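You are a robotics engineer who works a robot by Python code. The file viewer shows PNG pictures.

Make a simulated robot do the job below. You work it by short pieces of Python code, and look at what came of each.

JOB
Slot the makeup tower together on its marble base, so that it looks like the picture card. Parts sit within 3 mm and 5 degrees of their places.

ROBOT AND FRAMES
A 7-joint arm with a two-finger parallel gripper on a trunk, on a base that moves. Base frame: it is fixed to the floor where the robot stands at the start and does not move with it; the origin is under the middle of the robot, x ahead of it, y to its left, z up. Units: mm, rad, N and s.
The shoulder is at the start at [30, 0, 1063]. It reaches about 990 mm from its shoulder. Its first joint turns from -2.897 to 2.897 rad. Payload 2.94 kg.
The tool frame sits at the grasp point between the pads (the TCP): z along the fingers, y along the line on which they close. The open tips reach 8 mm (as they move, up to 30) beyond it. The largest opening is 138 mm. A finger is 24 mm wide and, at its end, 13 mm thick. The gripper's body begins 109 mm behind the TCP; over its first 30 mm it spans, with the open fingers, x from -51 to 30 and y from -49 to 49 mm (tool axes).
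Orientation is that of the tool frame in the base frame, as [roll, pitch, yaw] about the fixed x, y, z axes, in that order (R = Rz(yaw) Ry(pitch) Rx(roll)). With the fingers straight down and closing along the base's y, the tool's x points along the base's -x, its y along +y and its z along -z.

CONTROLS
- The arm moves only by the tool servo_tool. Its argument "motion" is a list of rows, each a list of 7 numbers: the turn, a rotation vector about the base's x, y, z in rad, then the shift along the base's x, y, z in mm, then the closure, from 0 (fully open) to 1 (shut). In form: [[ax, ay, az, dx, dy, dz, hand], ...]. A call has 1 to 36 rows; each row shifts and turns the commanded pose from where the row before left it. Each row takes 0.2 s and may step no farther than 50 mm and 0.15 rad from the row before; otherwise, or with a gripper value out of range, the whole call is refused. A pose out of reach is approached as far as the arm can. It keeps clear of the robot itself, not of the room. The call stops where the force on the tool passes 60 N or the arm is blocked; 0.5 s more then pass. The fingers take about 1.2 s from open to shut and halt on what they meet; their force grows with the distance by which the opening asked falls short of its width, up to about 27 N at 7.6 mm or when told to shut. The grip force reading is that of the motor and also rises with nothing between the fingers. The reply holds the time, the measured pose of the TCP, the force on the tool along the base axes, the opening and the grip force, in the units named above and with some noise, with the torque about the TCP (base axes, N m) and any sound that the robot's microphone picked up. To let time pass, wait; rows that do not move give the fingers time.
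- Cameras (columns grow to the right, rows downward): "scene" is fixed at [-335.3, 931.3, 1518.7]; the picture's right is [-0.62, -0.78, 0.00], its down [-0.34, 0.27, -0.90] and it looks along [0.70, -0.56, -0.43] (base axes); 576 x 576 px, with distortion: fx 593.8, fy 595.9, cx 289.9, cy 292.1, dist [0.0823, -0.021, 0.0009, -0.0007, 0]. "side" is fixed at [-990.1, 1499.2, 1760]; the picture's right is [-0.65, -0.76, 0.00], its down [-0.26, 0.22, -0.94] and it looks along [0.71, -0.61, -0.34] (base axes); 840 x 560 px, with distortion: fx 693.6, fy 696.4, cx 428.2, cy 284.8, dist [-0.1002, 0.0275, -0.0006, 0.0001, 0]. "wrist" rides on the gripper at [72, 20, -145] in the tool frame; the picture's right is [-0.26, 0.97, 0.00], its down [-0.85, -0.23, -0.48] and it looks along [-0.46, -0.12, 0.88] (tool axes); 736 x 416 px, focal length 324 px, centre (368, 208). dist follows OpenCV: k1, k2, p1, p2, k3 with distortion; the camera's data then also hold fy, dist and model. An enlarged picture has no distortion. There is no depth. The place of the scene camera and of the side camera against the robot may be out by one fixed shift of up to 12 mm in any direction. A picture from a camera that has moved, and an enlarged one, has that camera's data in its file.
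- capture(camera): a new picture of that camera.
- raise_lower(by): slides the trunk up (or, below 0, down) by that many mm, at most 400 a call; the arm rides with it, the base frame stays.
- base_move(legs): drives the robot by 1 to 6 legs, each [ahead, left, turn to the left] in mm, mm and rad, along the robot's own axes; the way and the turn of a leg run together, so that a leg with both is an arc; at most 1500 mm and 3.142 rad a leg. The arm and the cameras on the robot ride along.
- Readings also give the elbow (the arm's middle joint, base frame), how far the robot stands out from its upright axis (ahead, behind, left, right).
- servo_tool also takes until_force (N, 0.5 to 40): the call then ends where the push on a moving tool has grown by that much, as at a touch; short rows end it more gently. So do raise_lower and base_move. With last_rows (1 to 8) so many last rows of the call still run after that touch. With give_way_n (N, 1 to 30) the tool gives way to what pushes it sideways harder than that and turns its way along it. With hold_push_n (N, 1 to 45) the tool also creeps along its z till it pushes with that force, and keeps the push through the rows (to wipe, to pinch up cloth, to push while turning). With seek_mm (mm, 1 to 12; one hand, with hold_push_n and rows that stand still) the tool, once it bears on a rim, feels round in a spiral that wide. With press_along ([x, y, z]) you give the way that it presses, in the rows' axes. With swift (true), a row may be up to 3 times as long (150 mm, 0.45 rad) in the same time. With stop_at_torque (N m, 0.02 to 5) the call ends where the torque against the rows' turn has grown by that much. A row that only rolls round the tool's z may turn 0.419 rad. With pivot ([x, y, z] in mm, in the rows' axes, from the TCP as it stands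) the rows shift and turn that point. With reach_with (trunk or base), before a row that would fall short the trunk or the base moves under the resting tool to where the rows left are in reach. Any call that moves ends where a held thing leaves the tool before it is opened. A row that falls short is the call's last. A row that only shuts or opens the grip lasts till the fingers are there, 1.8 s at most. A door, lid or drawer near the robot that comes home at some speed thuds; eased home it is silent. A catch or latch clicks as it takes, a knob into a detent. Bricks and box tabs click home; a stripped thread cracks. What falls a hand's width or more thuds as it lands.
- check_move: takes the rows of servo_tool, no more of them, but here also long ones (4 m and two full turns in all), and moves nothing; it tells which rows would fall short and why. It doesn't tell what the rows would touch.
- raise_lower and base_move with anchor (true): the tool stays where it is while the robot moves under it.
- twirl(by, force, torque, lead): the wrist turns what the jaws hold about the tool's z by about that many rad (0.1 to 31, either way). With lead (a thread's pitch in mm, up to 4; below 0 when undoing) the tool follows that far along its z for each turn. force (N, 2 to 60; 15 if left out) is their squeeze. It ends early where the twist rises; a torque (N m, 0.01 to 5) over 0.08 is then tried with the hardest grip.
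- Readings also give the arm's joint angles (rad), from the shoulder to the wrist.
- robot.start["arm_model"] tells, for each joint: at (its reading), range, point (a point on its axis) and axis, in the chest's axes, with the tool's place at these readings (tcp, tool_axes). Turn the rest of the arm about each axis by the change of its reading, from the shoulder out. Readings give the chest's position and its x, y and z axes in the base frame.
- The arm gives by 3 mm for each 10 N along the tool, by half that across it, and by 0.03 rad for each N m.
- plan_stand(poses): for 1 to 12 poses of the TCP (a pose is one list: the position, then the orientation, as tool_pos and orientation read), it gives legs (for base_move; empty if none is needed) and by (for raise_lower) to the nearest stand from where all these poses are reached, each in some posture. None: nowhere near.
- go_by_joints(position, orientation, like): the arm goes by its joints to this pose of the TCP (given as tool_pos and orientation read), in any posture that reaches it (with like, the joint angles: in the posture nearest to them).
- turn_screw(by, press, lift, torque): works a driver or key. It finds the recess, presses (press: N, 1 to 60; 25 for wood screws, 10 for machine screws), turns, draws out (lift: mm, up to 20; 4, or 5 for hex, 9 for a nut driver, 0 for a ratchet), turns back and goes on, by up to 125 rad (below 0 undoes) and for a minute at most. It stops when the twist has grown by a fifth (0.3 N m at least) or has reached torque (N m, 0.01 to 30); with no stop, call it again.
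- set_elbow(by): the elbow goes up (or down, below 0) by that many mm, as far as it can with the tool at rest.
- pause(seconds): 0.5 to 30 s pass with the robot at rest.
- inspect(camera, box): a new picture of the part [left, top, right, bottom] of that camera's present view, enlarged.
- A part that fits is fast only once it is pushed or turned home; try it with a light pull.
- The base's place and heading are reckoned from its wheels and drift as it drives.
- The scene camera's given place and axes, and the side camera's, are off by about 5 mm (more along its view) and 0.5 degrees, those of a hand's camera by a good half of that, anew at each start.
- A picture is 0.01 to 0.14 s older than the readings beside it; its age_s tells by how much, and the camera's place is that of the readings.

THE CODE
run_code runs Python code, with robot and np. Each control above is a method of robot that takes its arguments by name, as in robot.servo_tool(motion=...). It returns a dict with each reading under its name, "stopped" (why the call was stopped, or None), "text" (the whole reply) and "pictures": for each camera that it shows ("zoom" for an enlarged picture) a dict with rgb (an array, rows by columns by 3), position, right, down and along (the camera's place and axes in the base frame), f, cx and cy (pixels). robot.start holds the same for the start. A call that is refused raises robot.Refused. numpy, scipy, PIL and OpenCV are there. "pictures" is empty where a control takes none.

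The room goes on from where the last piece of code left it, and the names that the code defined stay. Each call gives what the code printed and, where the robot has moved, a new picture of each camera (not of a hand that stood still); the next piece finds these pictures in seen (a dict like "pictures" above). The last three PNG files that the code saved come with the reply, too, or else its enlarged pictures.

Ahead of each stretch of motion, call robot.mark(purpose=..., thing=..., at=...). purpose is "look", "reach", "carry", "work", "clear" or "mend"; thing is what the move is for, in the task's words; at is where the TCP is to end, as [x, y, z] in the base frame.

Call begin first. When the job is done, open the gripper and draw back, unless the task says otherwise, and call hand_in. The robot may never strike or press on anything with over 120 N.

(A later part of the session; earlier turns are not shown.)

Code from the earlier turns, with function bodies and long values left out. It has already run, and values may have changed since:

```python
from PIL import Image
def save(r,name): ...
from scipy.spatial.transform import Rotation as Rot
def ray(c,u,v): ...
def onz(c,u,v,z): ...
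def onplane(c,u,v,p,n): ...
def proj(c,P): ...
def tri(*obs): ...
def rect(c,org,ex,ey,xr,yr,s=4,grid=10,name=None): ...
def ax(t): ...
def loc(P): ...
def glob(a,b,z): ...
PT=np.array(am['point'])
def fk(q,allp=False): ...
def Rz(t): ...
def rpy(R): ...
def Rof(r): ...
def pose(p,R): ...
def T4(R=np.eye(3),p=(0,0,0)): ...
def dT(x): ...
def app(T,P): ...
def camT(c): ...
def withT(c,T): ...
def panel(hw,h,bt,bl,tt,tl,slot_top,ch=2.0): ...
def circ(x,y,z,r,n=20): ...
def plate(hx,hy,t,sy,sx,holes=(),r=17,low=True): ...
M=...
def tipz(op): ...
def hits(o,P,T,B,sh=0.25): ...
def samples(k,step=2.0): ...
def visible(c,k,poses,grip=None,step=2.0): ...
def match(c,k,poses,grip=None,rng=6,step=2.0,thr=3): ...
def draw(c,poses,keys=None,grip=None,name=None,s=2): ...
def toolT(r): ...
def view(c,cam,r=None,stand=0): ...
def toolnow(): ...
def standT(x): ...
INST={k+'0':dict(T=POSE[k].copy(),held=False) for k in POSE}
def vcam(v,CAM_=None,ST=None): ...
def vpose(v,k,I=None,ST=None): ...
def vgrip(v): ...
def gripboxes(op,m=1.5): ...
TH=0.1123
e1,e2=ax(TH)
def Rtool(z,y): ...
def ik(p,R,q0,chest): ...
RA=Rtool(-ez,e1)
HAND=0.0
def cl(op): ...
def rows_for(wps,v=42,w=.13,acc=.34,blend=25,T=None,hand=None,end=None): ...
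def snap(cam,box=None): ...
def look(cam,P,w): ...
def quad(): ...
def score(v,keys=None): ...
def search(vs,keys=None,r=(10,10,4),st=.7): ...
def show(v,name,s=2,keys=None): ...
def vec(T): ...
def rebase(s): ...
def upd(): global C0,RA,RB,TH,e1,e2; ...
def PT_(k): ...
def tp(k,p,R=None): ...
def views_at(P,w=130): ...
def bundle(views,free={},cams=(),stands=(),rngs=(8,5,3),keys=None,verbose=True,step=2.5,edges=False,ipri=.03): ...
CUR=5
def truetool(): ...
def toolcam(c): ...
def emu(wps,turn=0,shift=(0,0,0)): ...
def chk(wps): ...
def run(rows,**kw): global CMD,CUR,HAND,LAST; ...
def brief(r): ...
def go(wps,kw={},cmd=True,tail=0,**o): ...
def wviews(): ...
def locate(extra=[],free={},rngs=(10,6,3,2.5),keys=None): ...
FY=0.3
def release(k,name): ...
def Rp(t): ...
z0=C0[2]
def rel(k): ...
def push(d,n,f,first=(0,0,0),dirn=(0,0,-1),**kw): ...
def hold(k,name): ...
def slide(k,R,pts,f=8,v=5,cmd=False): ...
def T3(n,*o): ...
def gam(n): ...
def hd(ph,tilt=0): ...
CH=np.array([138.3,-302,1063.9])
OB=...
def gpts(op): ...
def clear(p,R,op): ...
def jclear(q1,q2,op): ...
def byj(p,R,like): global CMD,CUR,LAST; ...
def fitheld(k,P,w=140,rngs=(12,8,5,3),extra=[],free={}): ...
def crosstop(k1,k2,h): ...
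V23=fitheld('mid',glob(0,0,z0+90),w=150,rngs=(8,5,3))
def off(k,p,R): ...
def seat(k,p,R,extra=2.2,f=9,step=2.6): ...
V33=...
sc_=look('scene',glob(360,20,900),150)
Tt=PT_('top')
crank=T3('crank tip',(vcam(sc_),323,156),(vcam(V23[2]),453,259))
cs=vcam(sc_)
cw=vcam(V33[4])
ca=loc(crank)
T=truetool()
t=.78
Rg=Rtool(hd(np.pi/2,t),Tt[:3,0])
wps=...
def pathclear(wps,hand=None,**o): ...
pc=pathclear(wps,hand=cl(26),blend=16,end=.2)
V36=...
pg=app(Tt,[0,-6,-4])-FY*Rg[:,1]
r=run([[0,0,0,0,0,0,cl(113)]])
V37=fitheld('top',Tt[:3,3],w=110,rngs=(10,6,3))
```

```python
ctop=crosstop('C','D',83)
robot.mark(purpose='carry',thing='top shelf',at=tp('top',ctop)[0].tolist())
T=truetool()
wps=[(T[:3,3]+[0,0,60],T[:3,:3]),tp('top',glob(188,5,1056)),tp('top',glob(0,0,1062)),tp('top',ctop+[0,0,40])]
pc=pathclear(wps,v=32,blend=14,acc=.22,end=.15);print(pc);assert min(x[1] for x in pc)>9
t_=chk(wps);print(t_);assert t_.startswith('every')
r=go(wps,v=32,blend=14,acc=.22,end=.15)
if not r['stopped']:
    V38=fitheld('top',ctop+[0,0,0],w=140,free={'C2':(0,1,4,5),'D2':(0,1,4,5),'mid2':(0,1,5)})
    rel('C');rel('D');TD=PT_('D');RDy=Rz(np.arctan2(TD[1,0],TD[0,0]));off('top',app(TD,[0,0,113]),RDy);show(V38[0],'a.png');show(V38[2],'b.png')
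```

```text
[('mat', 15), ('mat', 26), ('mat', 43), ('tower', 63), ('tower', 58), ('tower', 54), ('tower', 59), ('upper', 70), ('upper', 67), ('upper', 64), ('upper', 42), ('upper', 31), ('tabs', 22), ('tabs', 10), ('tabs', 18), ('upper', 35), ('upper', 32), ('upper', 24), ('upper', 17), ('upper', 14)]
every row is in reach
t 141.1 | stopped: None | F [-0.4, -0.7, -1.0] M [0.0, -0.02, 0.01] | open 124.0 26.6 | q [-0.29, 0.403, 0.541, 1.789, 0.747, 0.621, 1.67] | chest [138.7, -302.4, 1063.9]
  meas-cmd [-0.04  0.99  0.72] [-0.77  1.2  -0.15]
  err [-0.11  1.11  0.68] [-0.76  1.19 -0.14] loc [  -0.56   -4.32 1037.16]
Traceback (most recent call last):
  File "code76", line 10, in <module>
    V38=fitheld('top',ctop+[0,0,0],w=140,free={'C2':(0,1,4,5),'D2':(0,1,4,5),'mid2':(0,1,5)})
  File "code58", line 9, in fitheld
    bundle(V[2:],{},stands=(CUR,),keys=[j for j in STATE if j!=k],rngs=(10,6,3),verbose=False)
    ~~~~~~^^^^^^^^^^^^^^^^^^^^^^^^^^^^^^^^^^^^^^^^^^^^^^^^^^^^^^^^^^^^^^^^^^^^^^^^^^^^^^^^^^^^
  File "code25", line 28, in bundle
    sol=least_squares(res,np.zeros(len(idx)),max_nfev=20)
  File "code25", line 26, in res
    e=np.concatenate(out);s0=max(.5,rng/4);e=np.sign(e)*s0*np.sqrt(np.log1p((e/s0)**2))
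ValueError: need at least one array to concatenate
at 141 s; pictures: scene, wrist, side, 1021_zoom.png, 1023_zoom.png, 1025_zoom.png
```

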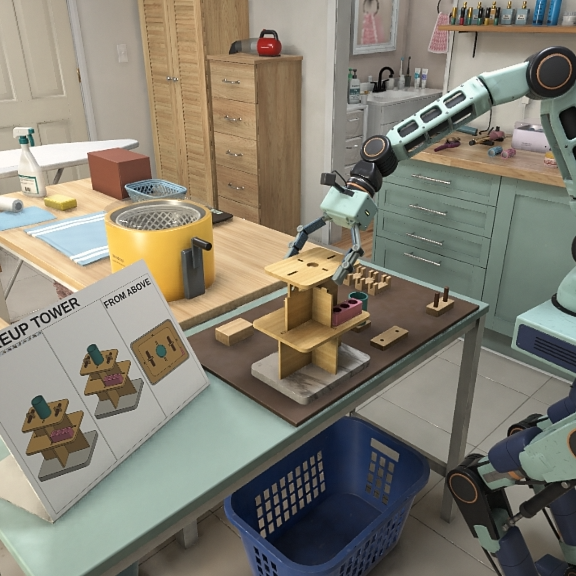

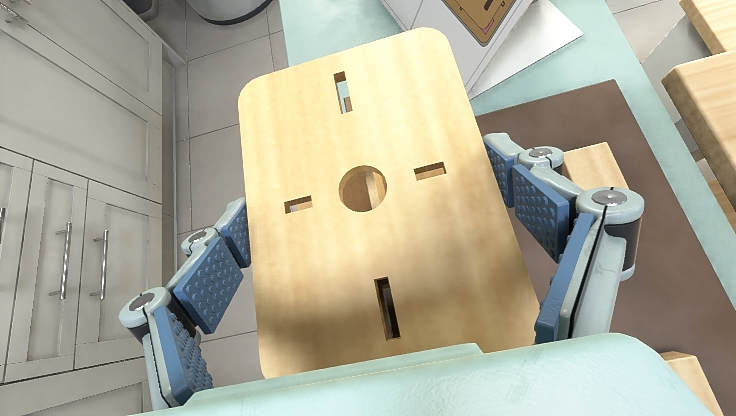

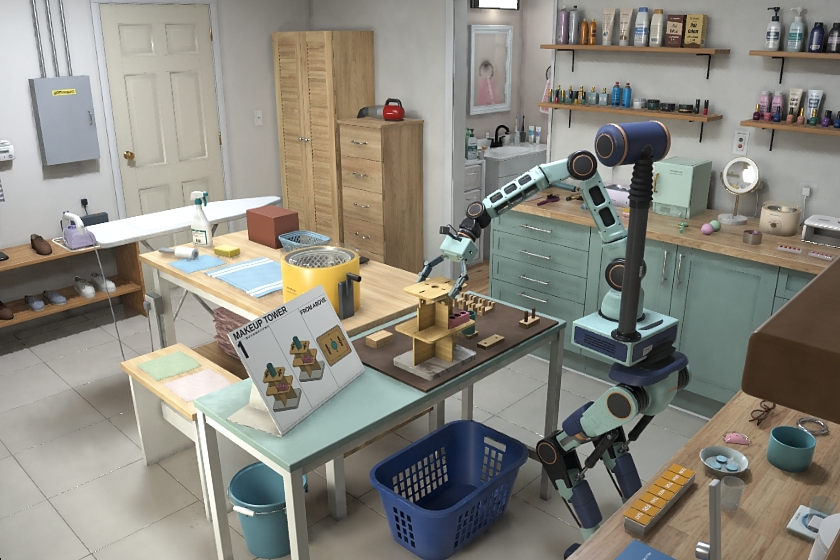

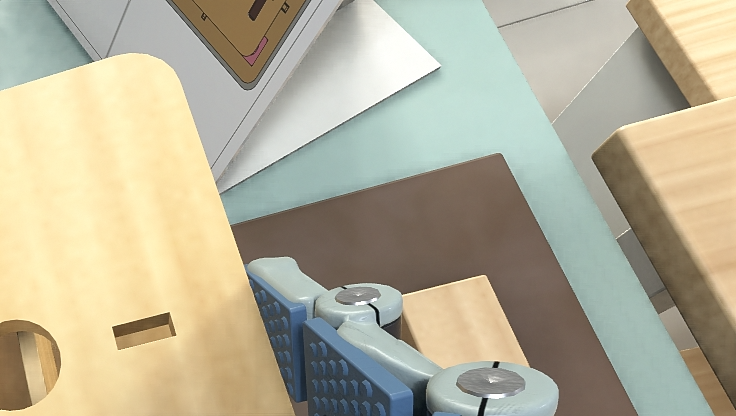

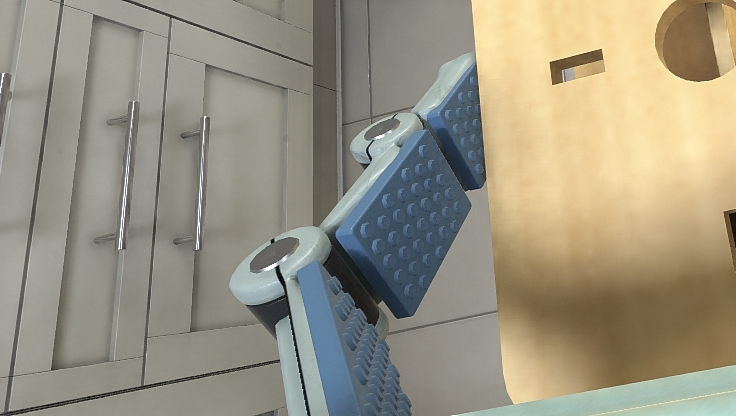

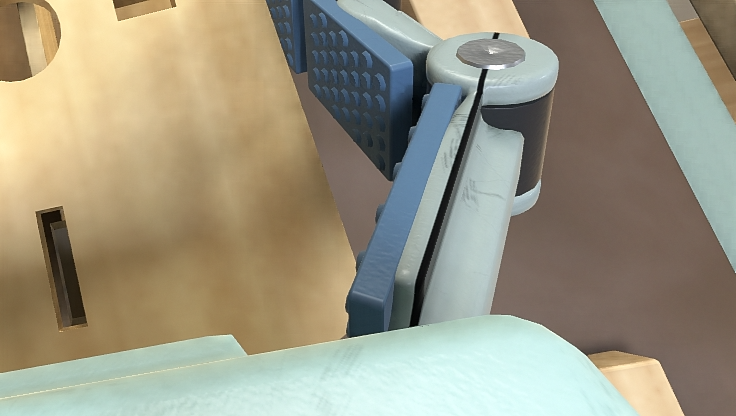

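```python
B=[]
for s in(-1,1):
    def bx(x0,x1,y0,y1):B.append([(min(x0,x1)-.2,min(y0,y1)-.2,-8),(max(x0,x1)+.2,max(y0,y1)+.2,0)])
    for u in(-1,1):
        bx(u*3.5,u*61.8,s*12,s*78);bx(u*3.5,u*55,s*70,s*84.8);bx(u*12,u*61.8,s*3.5,s*13);bx(u*8.8,u*13,s*8.8,s*13);bx(u*6,u*13,s*10.9,s*13);bx(u*10.9,u*13,s*6,s*13)
    bx(-4,4,s*12.5,s*44.5);bx(-4,4,s*71.5,s*84.8);bx(s*12.5,s*26.5,-4,4);bx(s*41.5,s*61.8,-4,4)
M['top']['B']=np.array(B,float)
E=[]
for s in(-1,1):E+=[[(s*27.2,-35,0),(s*27.2,35,0)],[(-24,s*37.5,0),(24,s*37.5,0)]]
M['ped']=dict(E=np.array(E,float),B=np.array([[(-27,-37,-28),(27,37,0)]],float))
INST['ped0']=dict(T=T4(Rz(TH),glob(225,30,821.1)),held=False)
def fittop(rngs=(8,5,3),free={}):
    V=[look('scene',ctop+[0,0,-10],120),look('side',ctop+[0,0,-10],140),snap('wrist',[170,0,550,215]),snap('wrist',[180,170,560,385]),snap('wrist',[250,55,440,162]),snap('wrist',[270,135,460,242]),snap('wrist',[290,255,480,362]),snap('wrist',[450,60,736,222])]
    bundle(V[:4],{'top1':range(6)},stands=(CUR,),keys=['top'],rngs=(10,5),verbose=False,ipri=.3)
    bundle(V,{'top1':range(6),**free},stands=(CUR,),rngs=rngs,ipri=.3);rel('top');rel('C');rel('D');return V
V38=fittop(free={'C2':(0,4,5),'D2':(0,4,5),'mid2':(0,1,5)})
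TD=PT_('D');RDy=Rz(np.arctan2(TD[1,0],TD[0,0]));off('top',app(TD,[0,0,113]),RDy)
for v in V38:v['st']['ped']='ped0'
show(V38[0],'a.png');Image.fromarray(np.vstack([np.hstack([show(V38[i],None,s=1) for i in ij]) for ij in((4,5),(6,7))])).save('b.png')
```

```text
scene 141.1 A:26/0.19 B:21/0.15 C:97/0.15 D:133/0.22 base:15/0.11 mid:305/0.07 top:271/0.15 pink:109/0.25 cup:50/0.18
side 141.1 A:41/0.12 B:37/0.29 C:99/0.21 D:183/0.32 base:11/0.13 mid:315/0.07 top:270/0.19 pink:109/0.20 cup:34/0.17
wrist 141.1 D:19/0.44 mid:2/0.07 top:150/0.08
wrist 141.1 D:19/0.47 mid:2/0.18 top:74/0.10
wrist 141.1 top:39/0.13
wrist 141.1 D:19/0.71 mid:2/0.11 top:48/0.41
wrist 141.1 D:1/0.44 top:18/0.08
wrist 141.1 top:18/0.08
stand 62 [ 0.63 -1.77 -1.26] [-0.4   2.31  1.67]
top1 [6.51 0.47 1.23] [1763.88 1751.29  743.83] 
C2 [500.38 204.84 917.28] [  -1.18    1.75 1686.35] [ -0.3   -0.28 917.28]
D2 [500.92 205.03 917.18] [  1.91  -2.13 112.36] [  0.27  -0.15 917.18]
mid2 [500.65 205.13 917.33] [  0.2    0.07 113.73] [  0.01  -0.01 917.33]
top at [  0.19   1.12 231.29] rot mrad (about a,b,z) [0.98 3.23 0.29]
C at [ -0.3   -0.28 108.17] rot mrad (about a,b,z) [-1.81  0.46  1.43]
D at [  0.27  -0.15 108.07] rot mrad (about a,b,z) [ 1.79 -2.23 -1.77]
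offset [ 0.17  1.47 10.22] [0.99 3.23 2.06]
at 141 s; pictures: a.png, b.png
```

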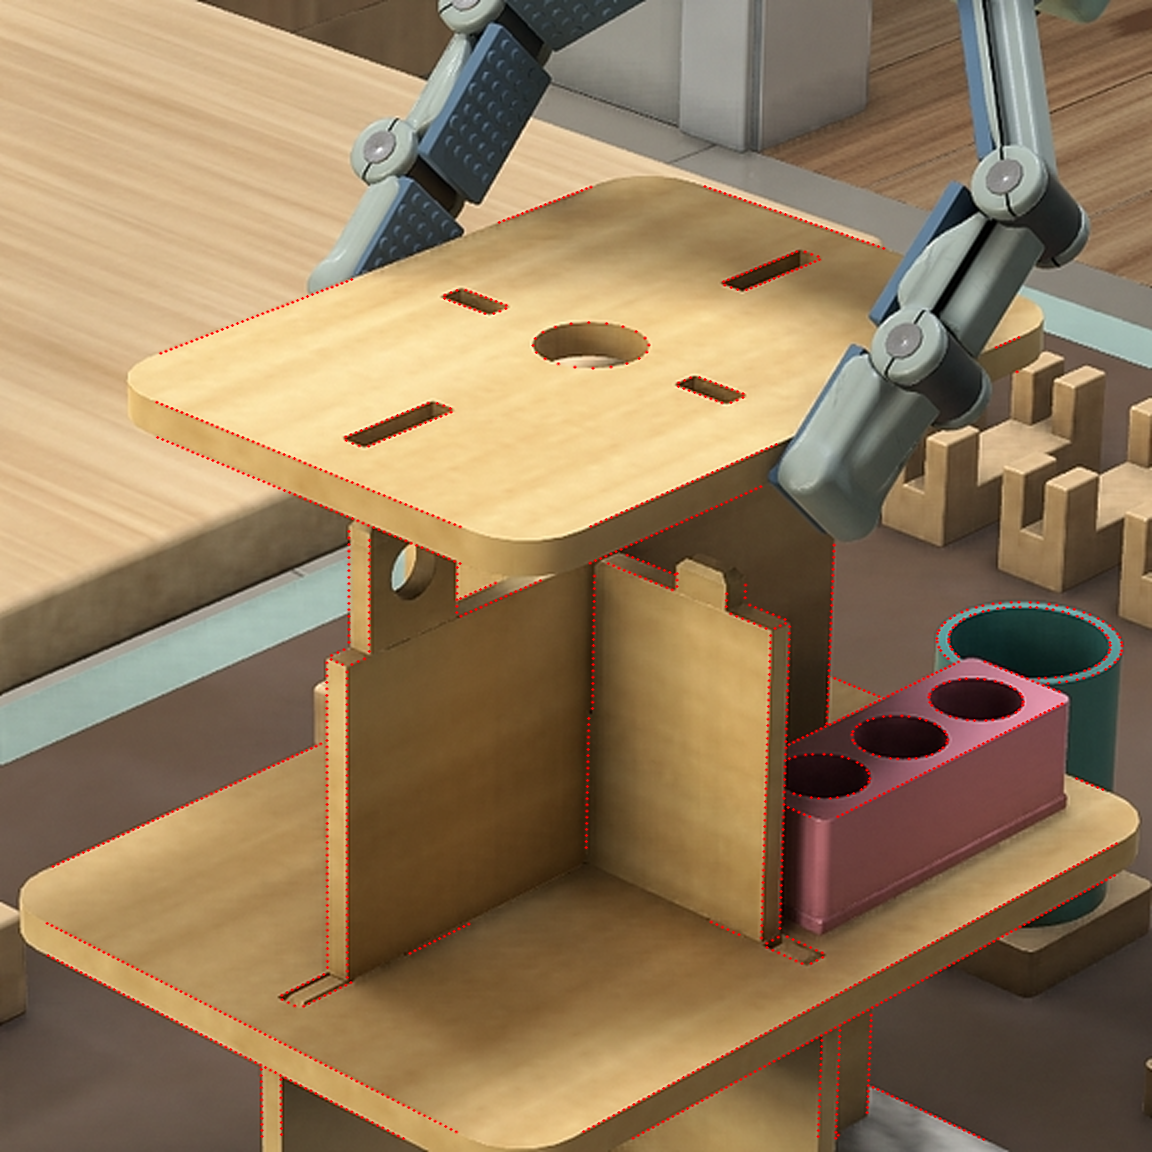

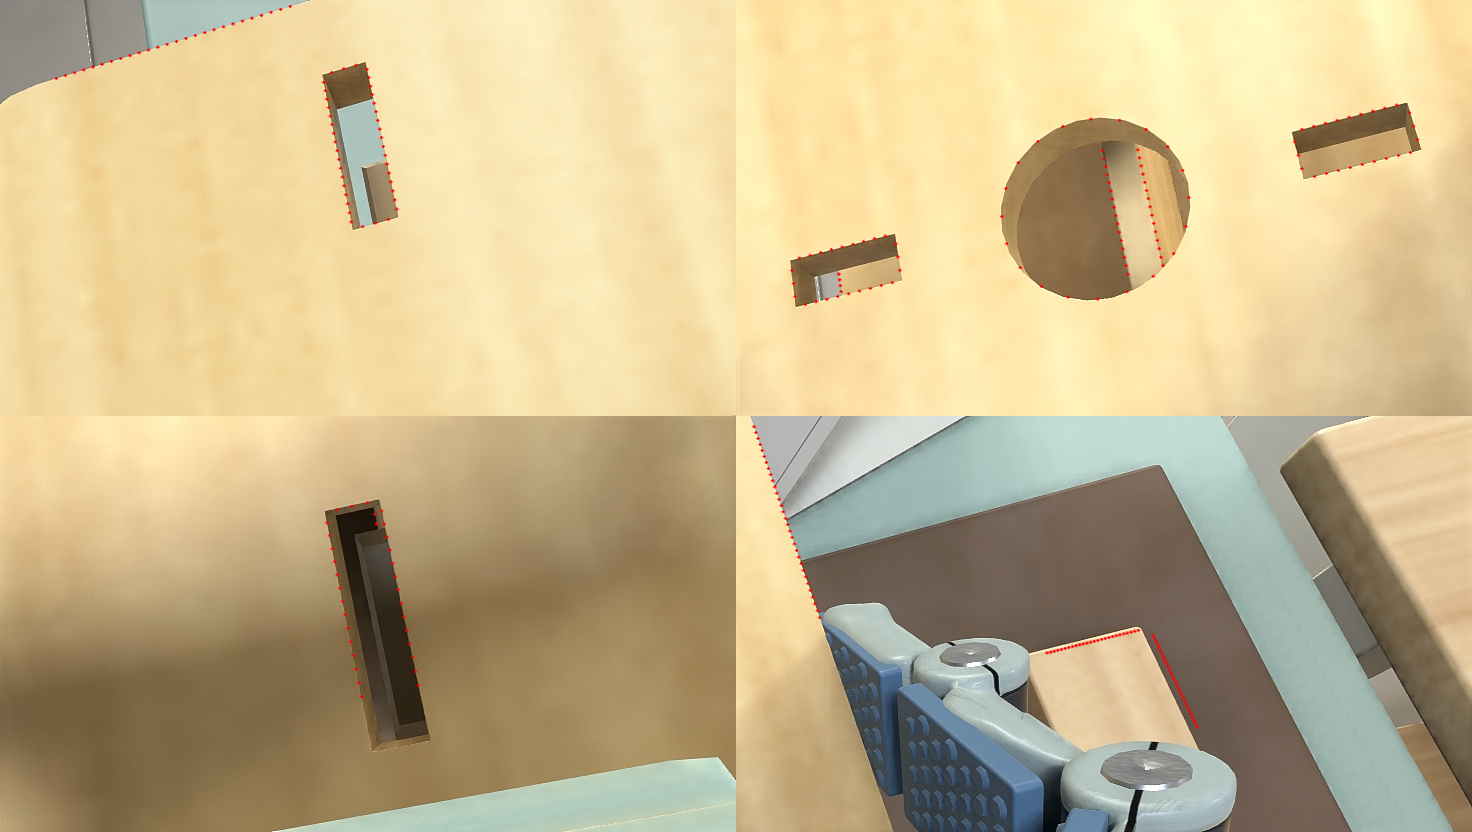

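```python
pT=app(TD,[0,0,113])
go([tp('top',pT+[0,0,3.2],RDy)],cmd=False,v=4,acc=.6,end=.4)
V39=fittop(rngs=(5,3));d,w=off('top',pT,RDy)
if np.hypot(*d[:2])<1.1 and abs(w[2])<.012:
    robot.mark(purpose='work',thing='top shelf',at=tp('top',ctop)[0].tolist())
    r=seat('top',app(TD,[0,0,83]),RDy,extra=2,f=6,step=2.8)
    V40=fittop(rngs=(6,3),free={'C2':(0,4,5),'D2':(0,4,5),'mid2':(0,1,5)});show(V40[0],'a.png');show(V40[2],'b.png',s=1)
```

```text
t 142.2 | stopped: None | F [-0.8, -1.0, -1.4] M [0.0, 0.0, -0.02] | open 124.0 26.9 | q [-0.279, 0.408, 0.546, 1.805, 0.761, 0.609, 1.648] | chest [138.7, -302.4, 1063.9]
  meas-cmd [0.69 0.29 0.25] [1.39 5.98 2.8 ]
  err [ 0.72 -0.7  -0.47] [2.15 4.78 2.94] loc [   0.14   -6.57 1029.13]
scene 142.2 A:26/0.20 B:21/0.16 C:87/0.14 D:116/0.22 base:15/0.11 mid:306/0.07 top:271/0.14 pink:109/0.23 cup:50/0.17
side 142.2 A:41/0.10 B:37/0.29 C:97/0.21 D:135/0.34 base:11/0.13 mid:314/0.08 top:269/0.22 pink:109/0.20 cup:34/0.16
wrist 142.2 C:3/0.38 D:15/0.33 mid:1/0.18 top:150/0.08
wrist 142.2 C:3/0.31 D:14/0.48 mid:1/0.04 top:74/0.11
wrist 142.2 top:39/0.09
wrist 142.2 C:3/0.12 D:15/0.57 mid:1/0.20 top:48/0.39
wrist 142.2 top:18/0.08
wrist 142.2 top:18/0.07
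stand 63 [-0.04 -2.38 -0.23] [-1.28  0.69  0.97]
top1 [6.51 0.48 1.22] [1763.81 1751.13  744.08] 
top at [ -0.2   -1.43 224.51] rot mrad (about a,b,z) [1.41 3.06 0.54]
C at [ -0.3   -0.28 108.17] rot mrad (about a,b,z) [-1.81  0.46  1.43]
D at [  0.27  -0.15 108.07] rot mrad (about a,b,z) [ 1.79 -2.23 -1.77]
offset [-0.22 -1.08  3.44] [1.41 3.05 2.31]
at 142 s; pictures: scene, wrist, side, 1064_zoom.png, 1066_zoom.png, 1068_zoom.png
```

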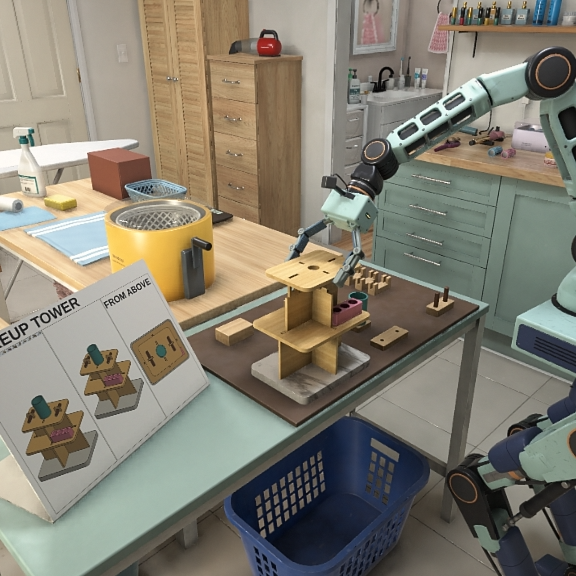

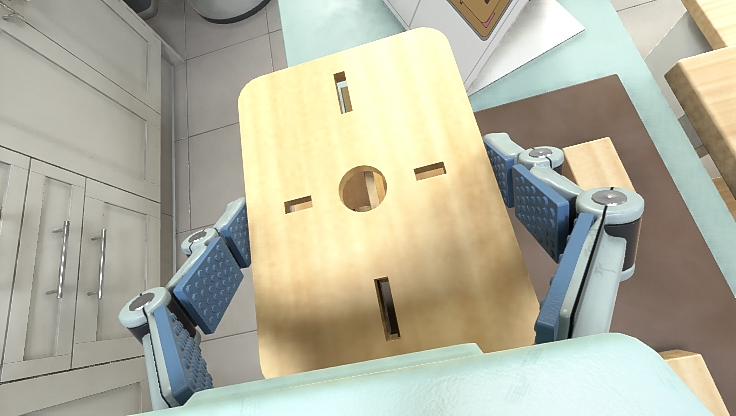

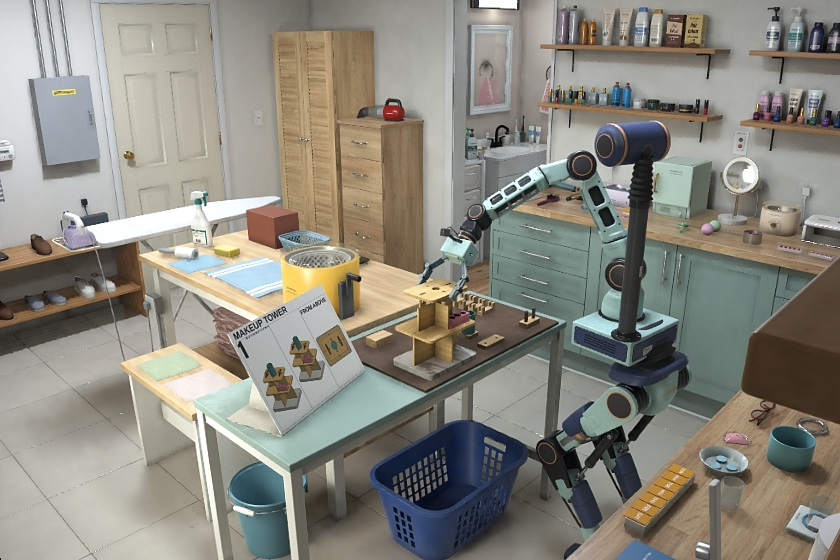

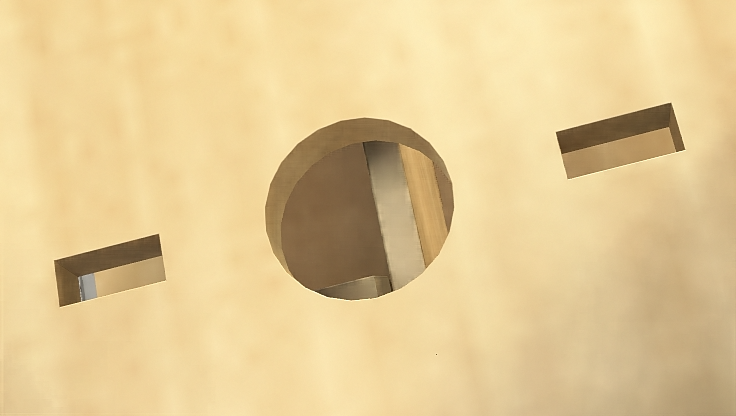

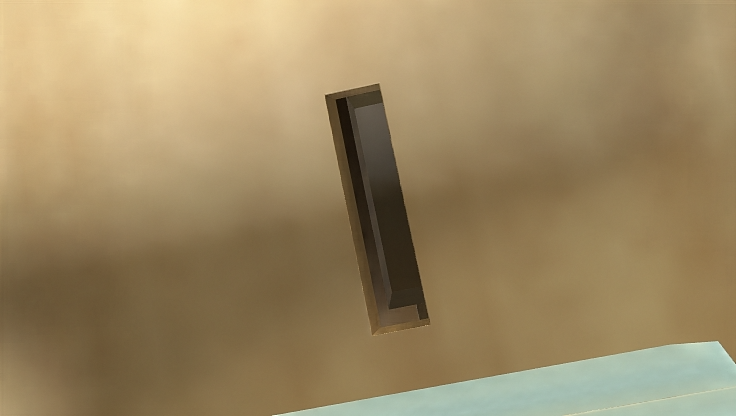

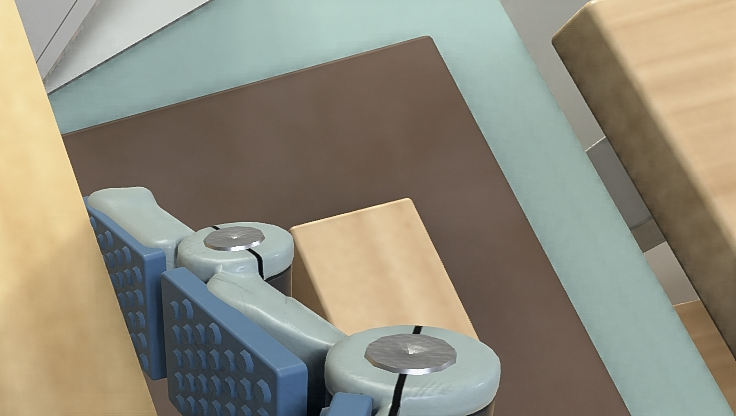

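```python
robot.mark(purpose='work',thing='top shelf',at=tp('top',ctop)[0].tolist())
r=seat('top',app(TD,[0,0,83]),RDy,extra=2,f=6,step=2.8)
V40=fittop(rngs=(6,3),free={'C2':(0,4,5),'D2':(0,4,5),'mid2':(0,1,5)});show(V40[0],'a.png');show(V40[2],'b.png',s=1);
```

```text
offset [-0.28 -1.14 33.44] [1.41 3.05 2.31]
t 145.1 | stopped: None | F [0.5, -0.7, 3.7] M [-0.05, 0.12, 0.02] | open 124.0 26.9 | q [-0.271, 0.466, 0.569, 1.843, 0.799, 0.525, 1.567] | chest [138.5, -302.7, 1064.1]
  meas-cmd [-0.16  0.57  1.55] [ 1.21  4.01 -1.25]
scene 145.1 A:26/0.18 B:21/0.11 C:50/0.11 D:109/0.25 base:15/0.11 mid:300/0.08 top:221/0.10 pink:99/0.27 cup:43/0.20
side 145.1 A:41/0.11 B:36/0.26 C:49/0.16 D:112/0.24 base:11/0.14 mid:314/0.09 top:215/0.12 pink:107/0.23 cup:34/0.17
wrist 145.1 C:8/0.25 D:27/0.34 top:111/0.07
wrist 145.1 C:8/0.20 D:13/0.26 top:42/0.17
wrist 145.1 D:18/0.69 top:15/0.04
wrist 145.1 C:8/0.31 D:6/0.71 top:34/0.45
wrist 145.1 D:7/0.36
wrist 145.1 top:18/0.09
stand 64 [ 0.67 -2.15  0.05] [-0.18 -0.25 -0.4 ]
top1 [6.52 0.5  1.17] [1763.75 1750.47  745.3 ] 
C2 [500.41 204.57 917.28] [  -1.36    1.9  1681.61] [ -0.3   -0.54 917.28]
D2 [501.45 205.09 917.18] [  2.18  -6.84 108.19] [  0.79  -0.15 917.18]
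mid2 [500.62 205.12 917.33] [  0.2    0.07 113.61] [ -0.03  -0.03 917.33]
top at [  0.08  -0.11 190.82] rot mrad (about a,b,z) [ 0.34 -1.37 -5.75]
C at [ -0.3   -0.54 108.17] rot mrad (about a,b,z) [-2.02  0.45 -3.3 ]
D at [  0.79  -0.15 108.07] rot mrad (about a,b,z) [ 1.79 -6.95 -5.93]
at 145 s; pictures: scene, wrist, side, a.png, b.png
```

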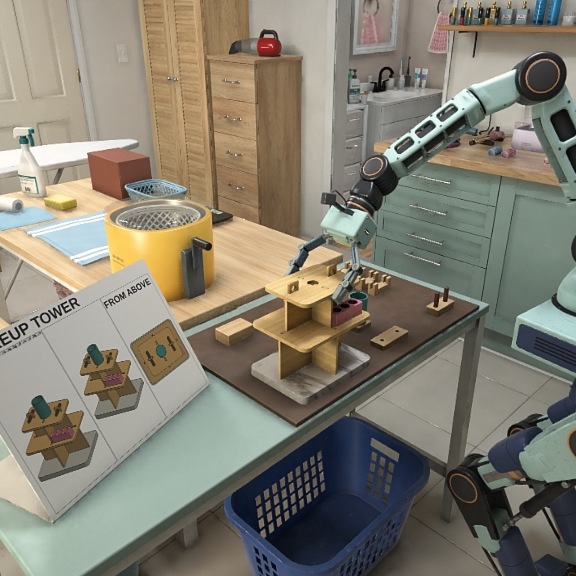

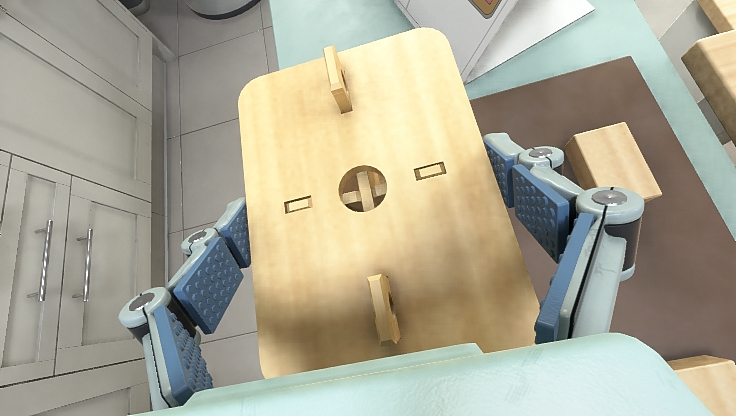

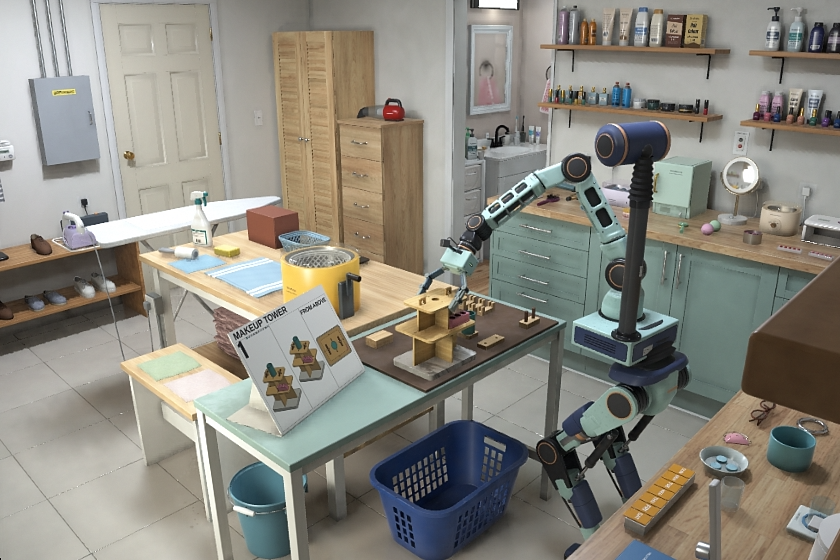

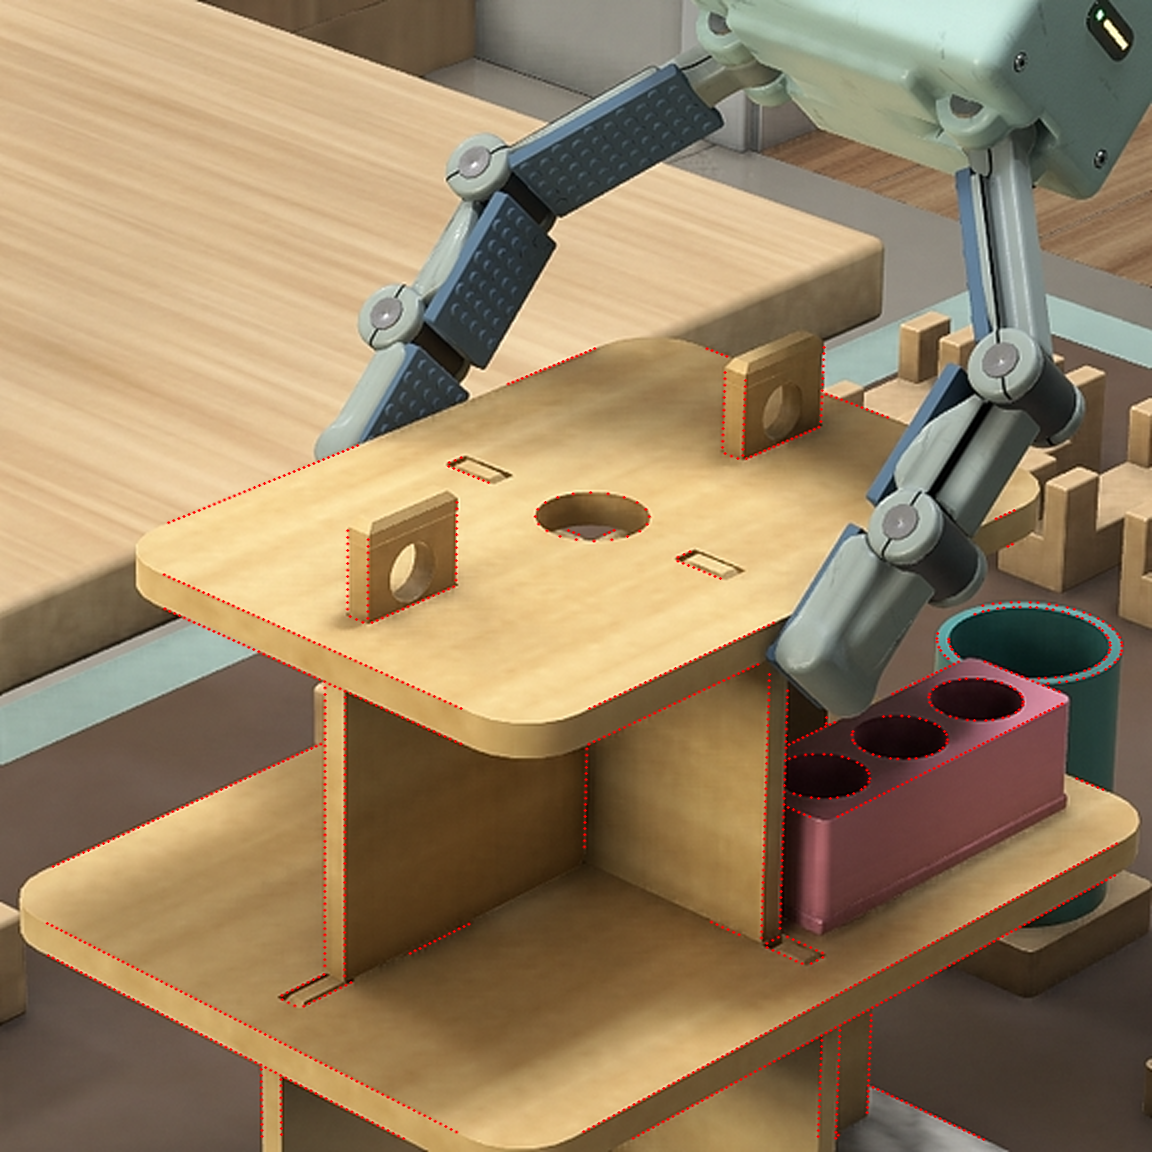

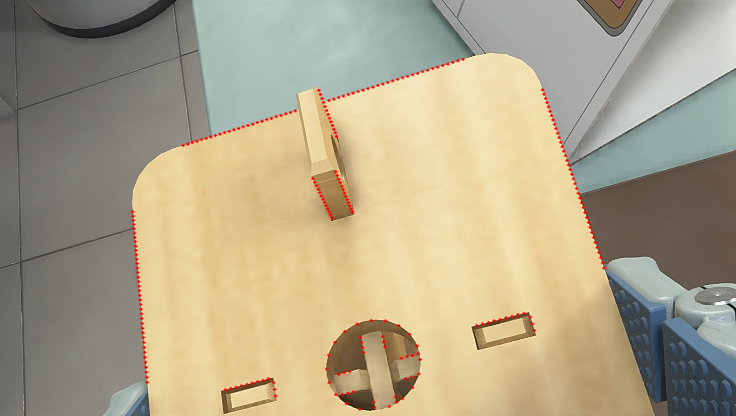

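```python
import inspect as _i
print({k:{kk:(np.shape(vv) if hasattr(vv,'shape') else (len(vv) if hasattr(vv,'__len__') else vv)) for kk,vv in m.items()} for k,m in M.items()})
print(M['cup'].keys())
from PIL import Image
v1=look('scene',glob(-50,-438,830),70);v2=look('side',glob(-50,-438,830),90);v3=snap('scene')
Image.fromarray(v1['c']['rgb']).save('a.png');Image.fromarray(v2['c']['rgb']).save('b.png');Image.fromarray(v3['c']['rgb']).resize((1152,1152)).save('c.png')
```

```text
{'A': {'E': (44, 2, 3), 'B': (7, 2, 3)}, 'B': {'E': (44, 2, 3), 'B': (7, 2, 3)}, 'C': {'E': (44, 2, 3), 'B': (7, 2, 3)}, 'D': {'E': (44, 2, 3), 'B': (7, 2, 3)}, 'base': {'E': (20, 2, 3), 'B': (2, 2, 3)}, 'mid': {'E': (64, 2, 3), 'B': (2, 2, 3)}, 'top': {'E': (44, 2, 3), 'B': (32, 2, 3)}, 'rack': {'E': (0, 2, 3), 'B': (24, 2, 3)}, 'pink': {'E': (52, 2, 3), 'B': (1, 2, 3)}, 'cup': {'E': (60, 2, 3), 'B': (8, 2, 3)}, 'ped': {'E': (4, 2, 3), 'B': (1, 2, 3)}}
dict_keys(['E', 'B'])
at 145 s; pictures: a.png, b.png, c.png
```

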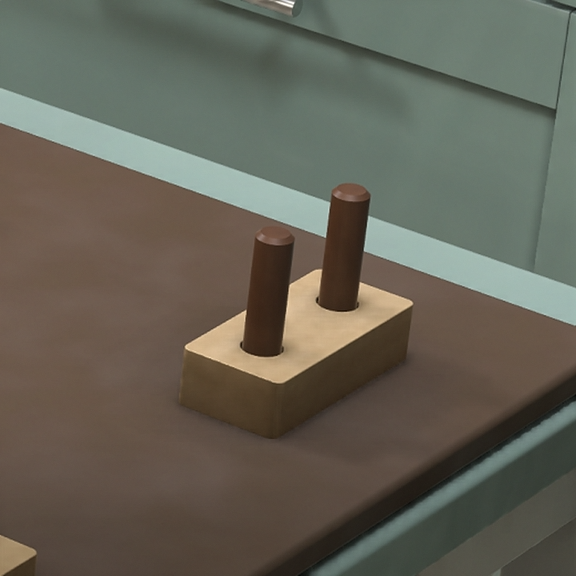

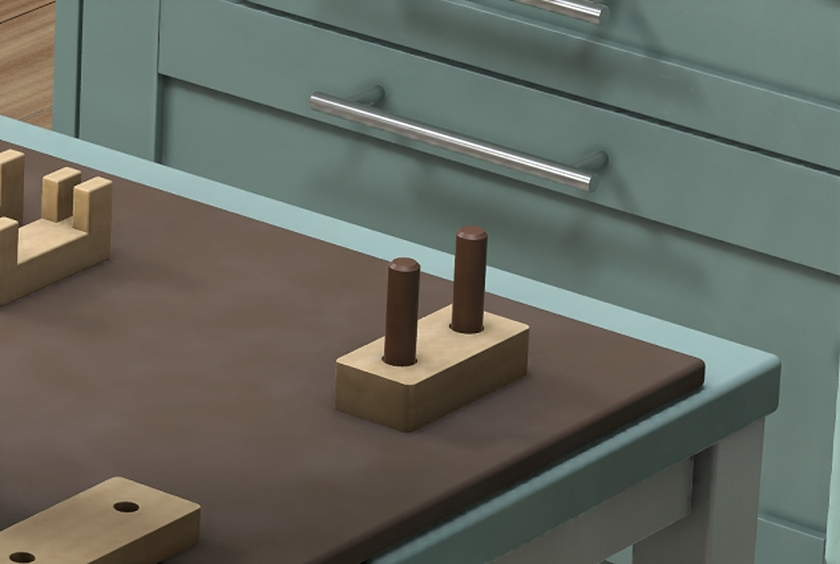

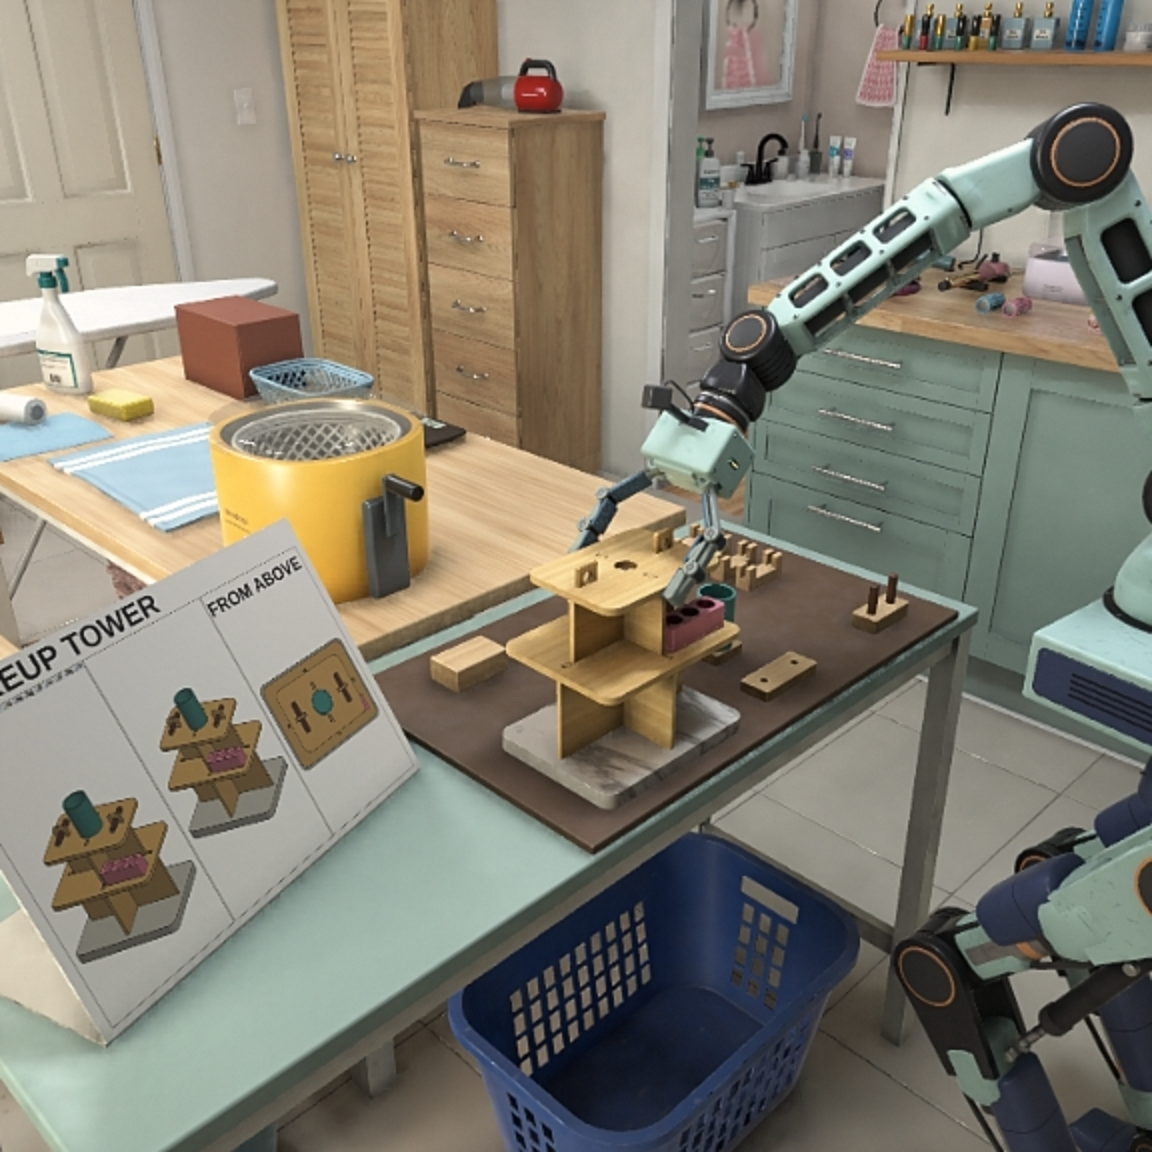

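```python
v1=snap('scene',[120,305,210,395]);v2=look('scene',glob(0,0,1005),96);v3=snap('wrist')
Image.fromarray(v1['c']['rgb']).resize((1152,1152),Image.LANCZOS).save('a.png');Image.fromarray(v2['c']['rgb']).resize((1152,1152),Image.LANCZOS).save('b.png');Image.fromarray(v3['c']['rgb']).resize((1472,832),Image.LANCZOS).save('c.png')
```

```text
at 145 s; pictures: a.png, b.png, c.png
```

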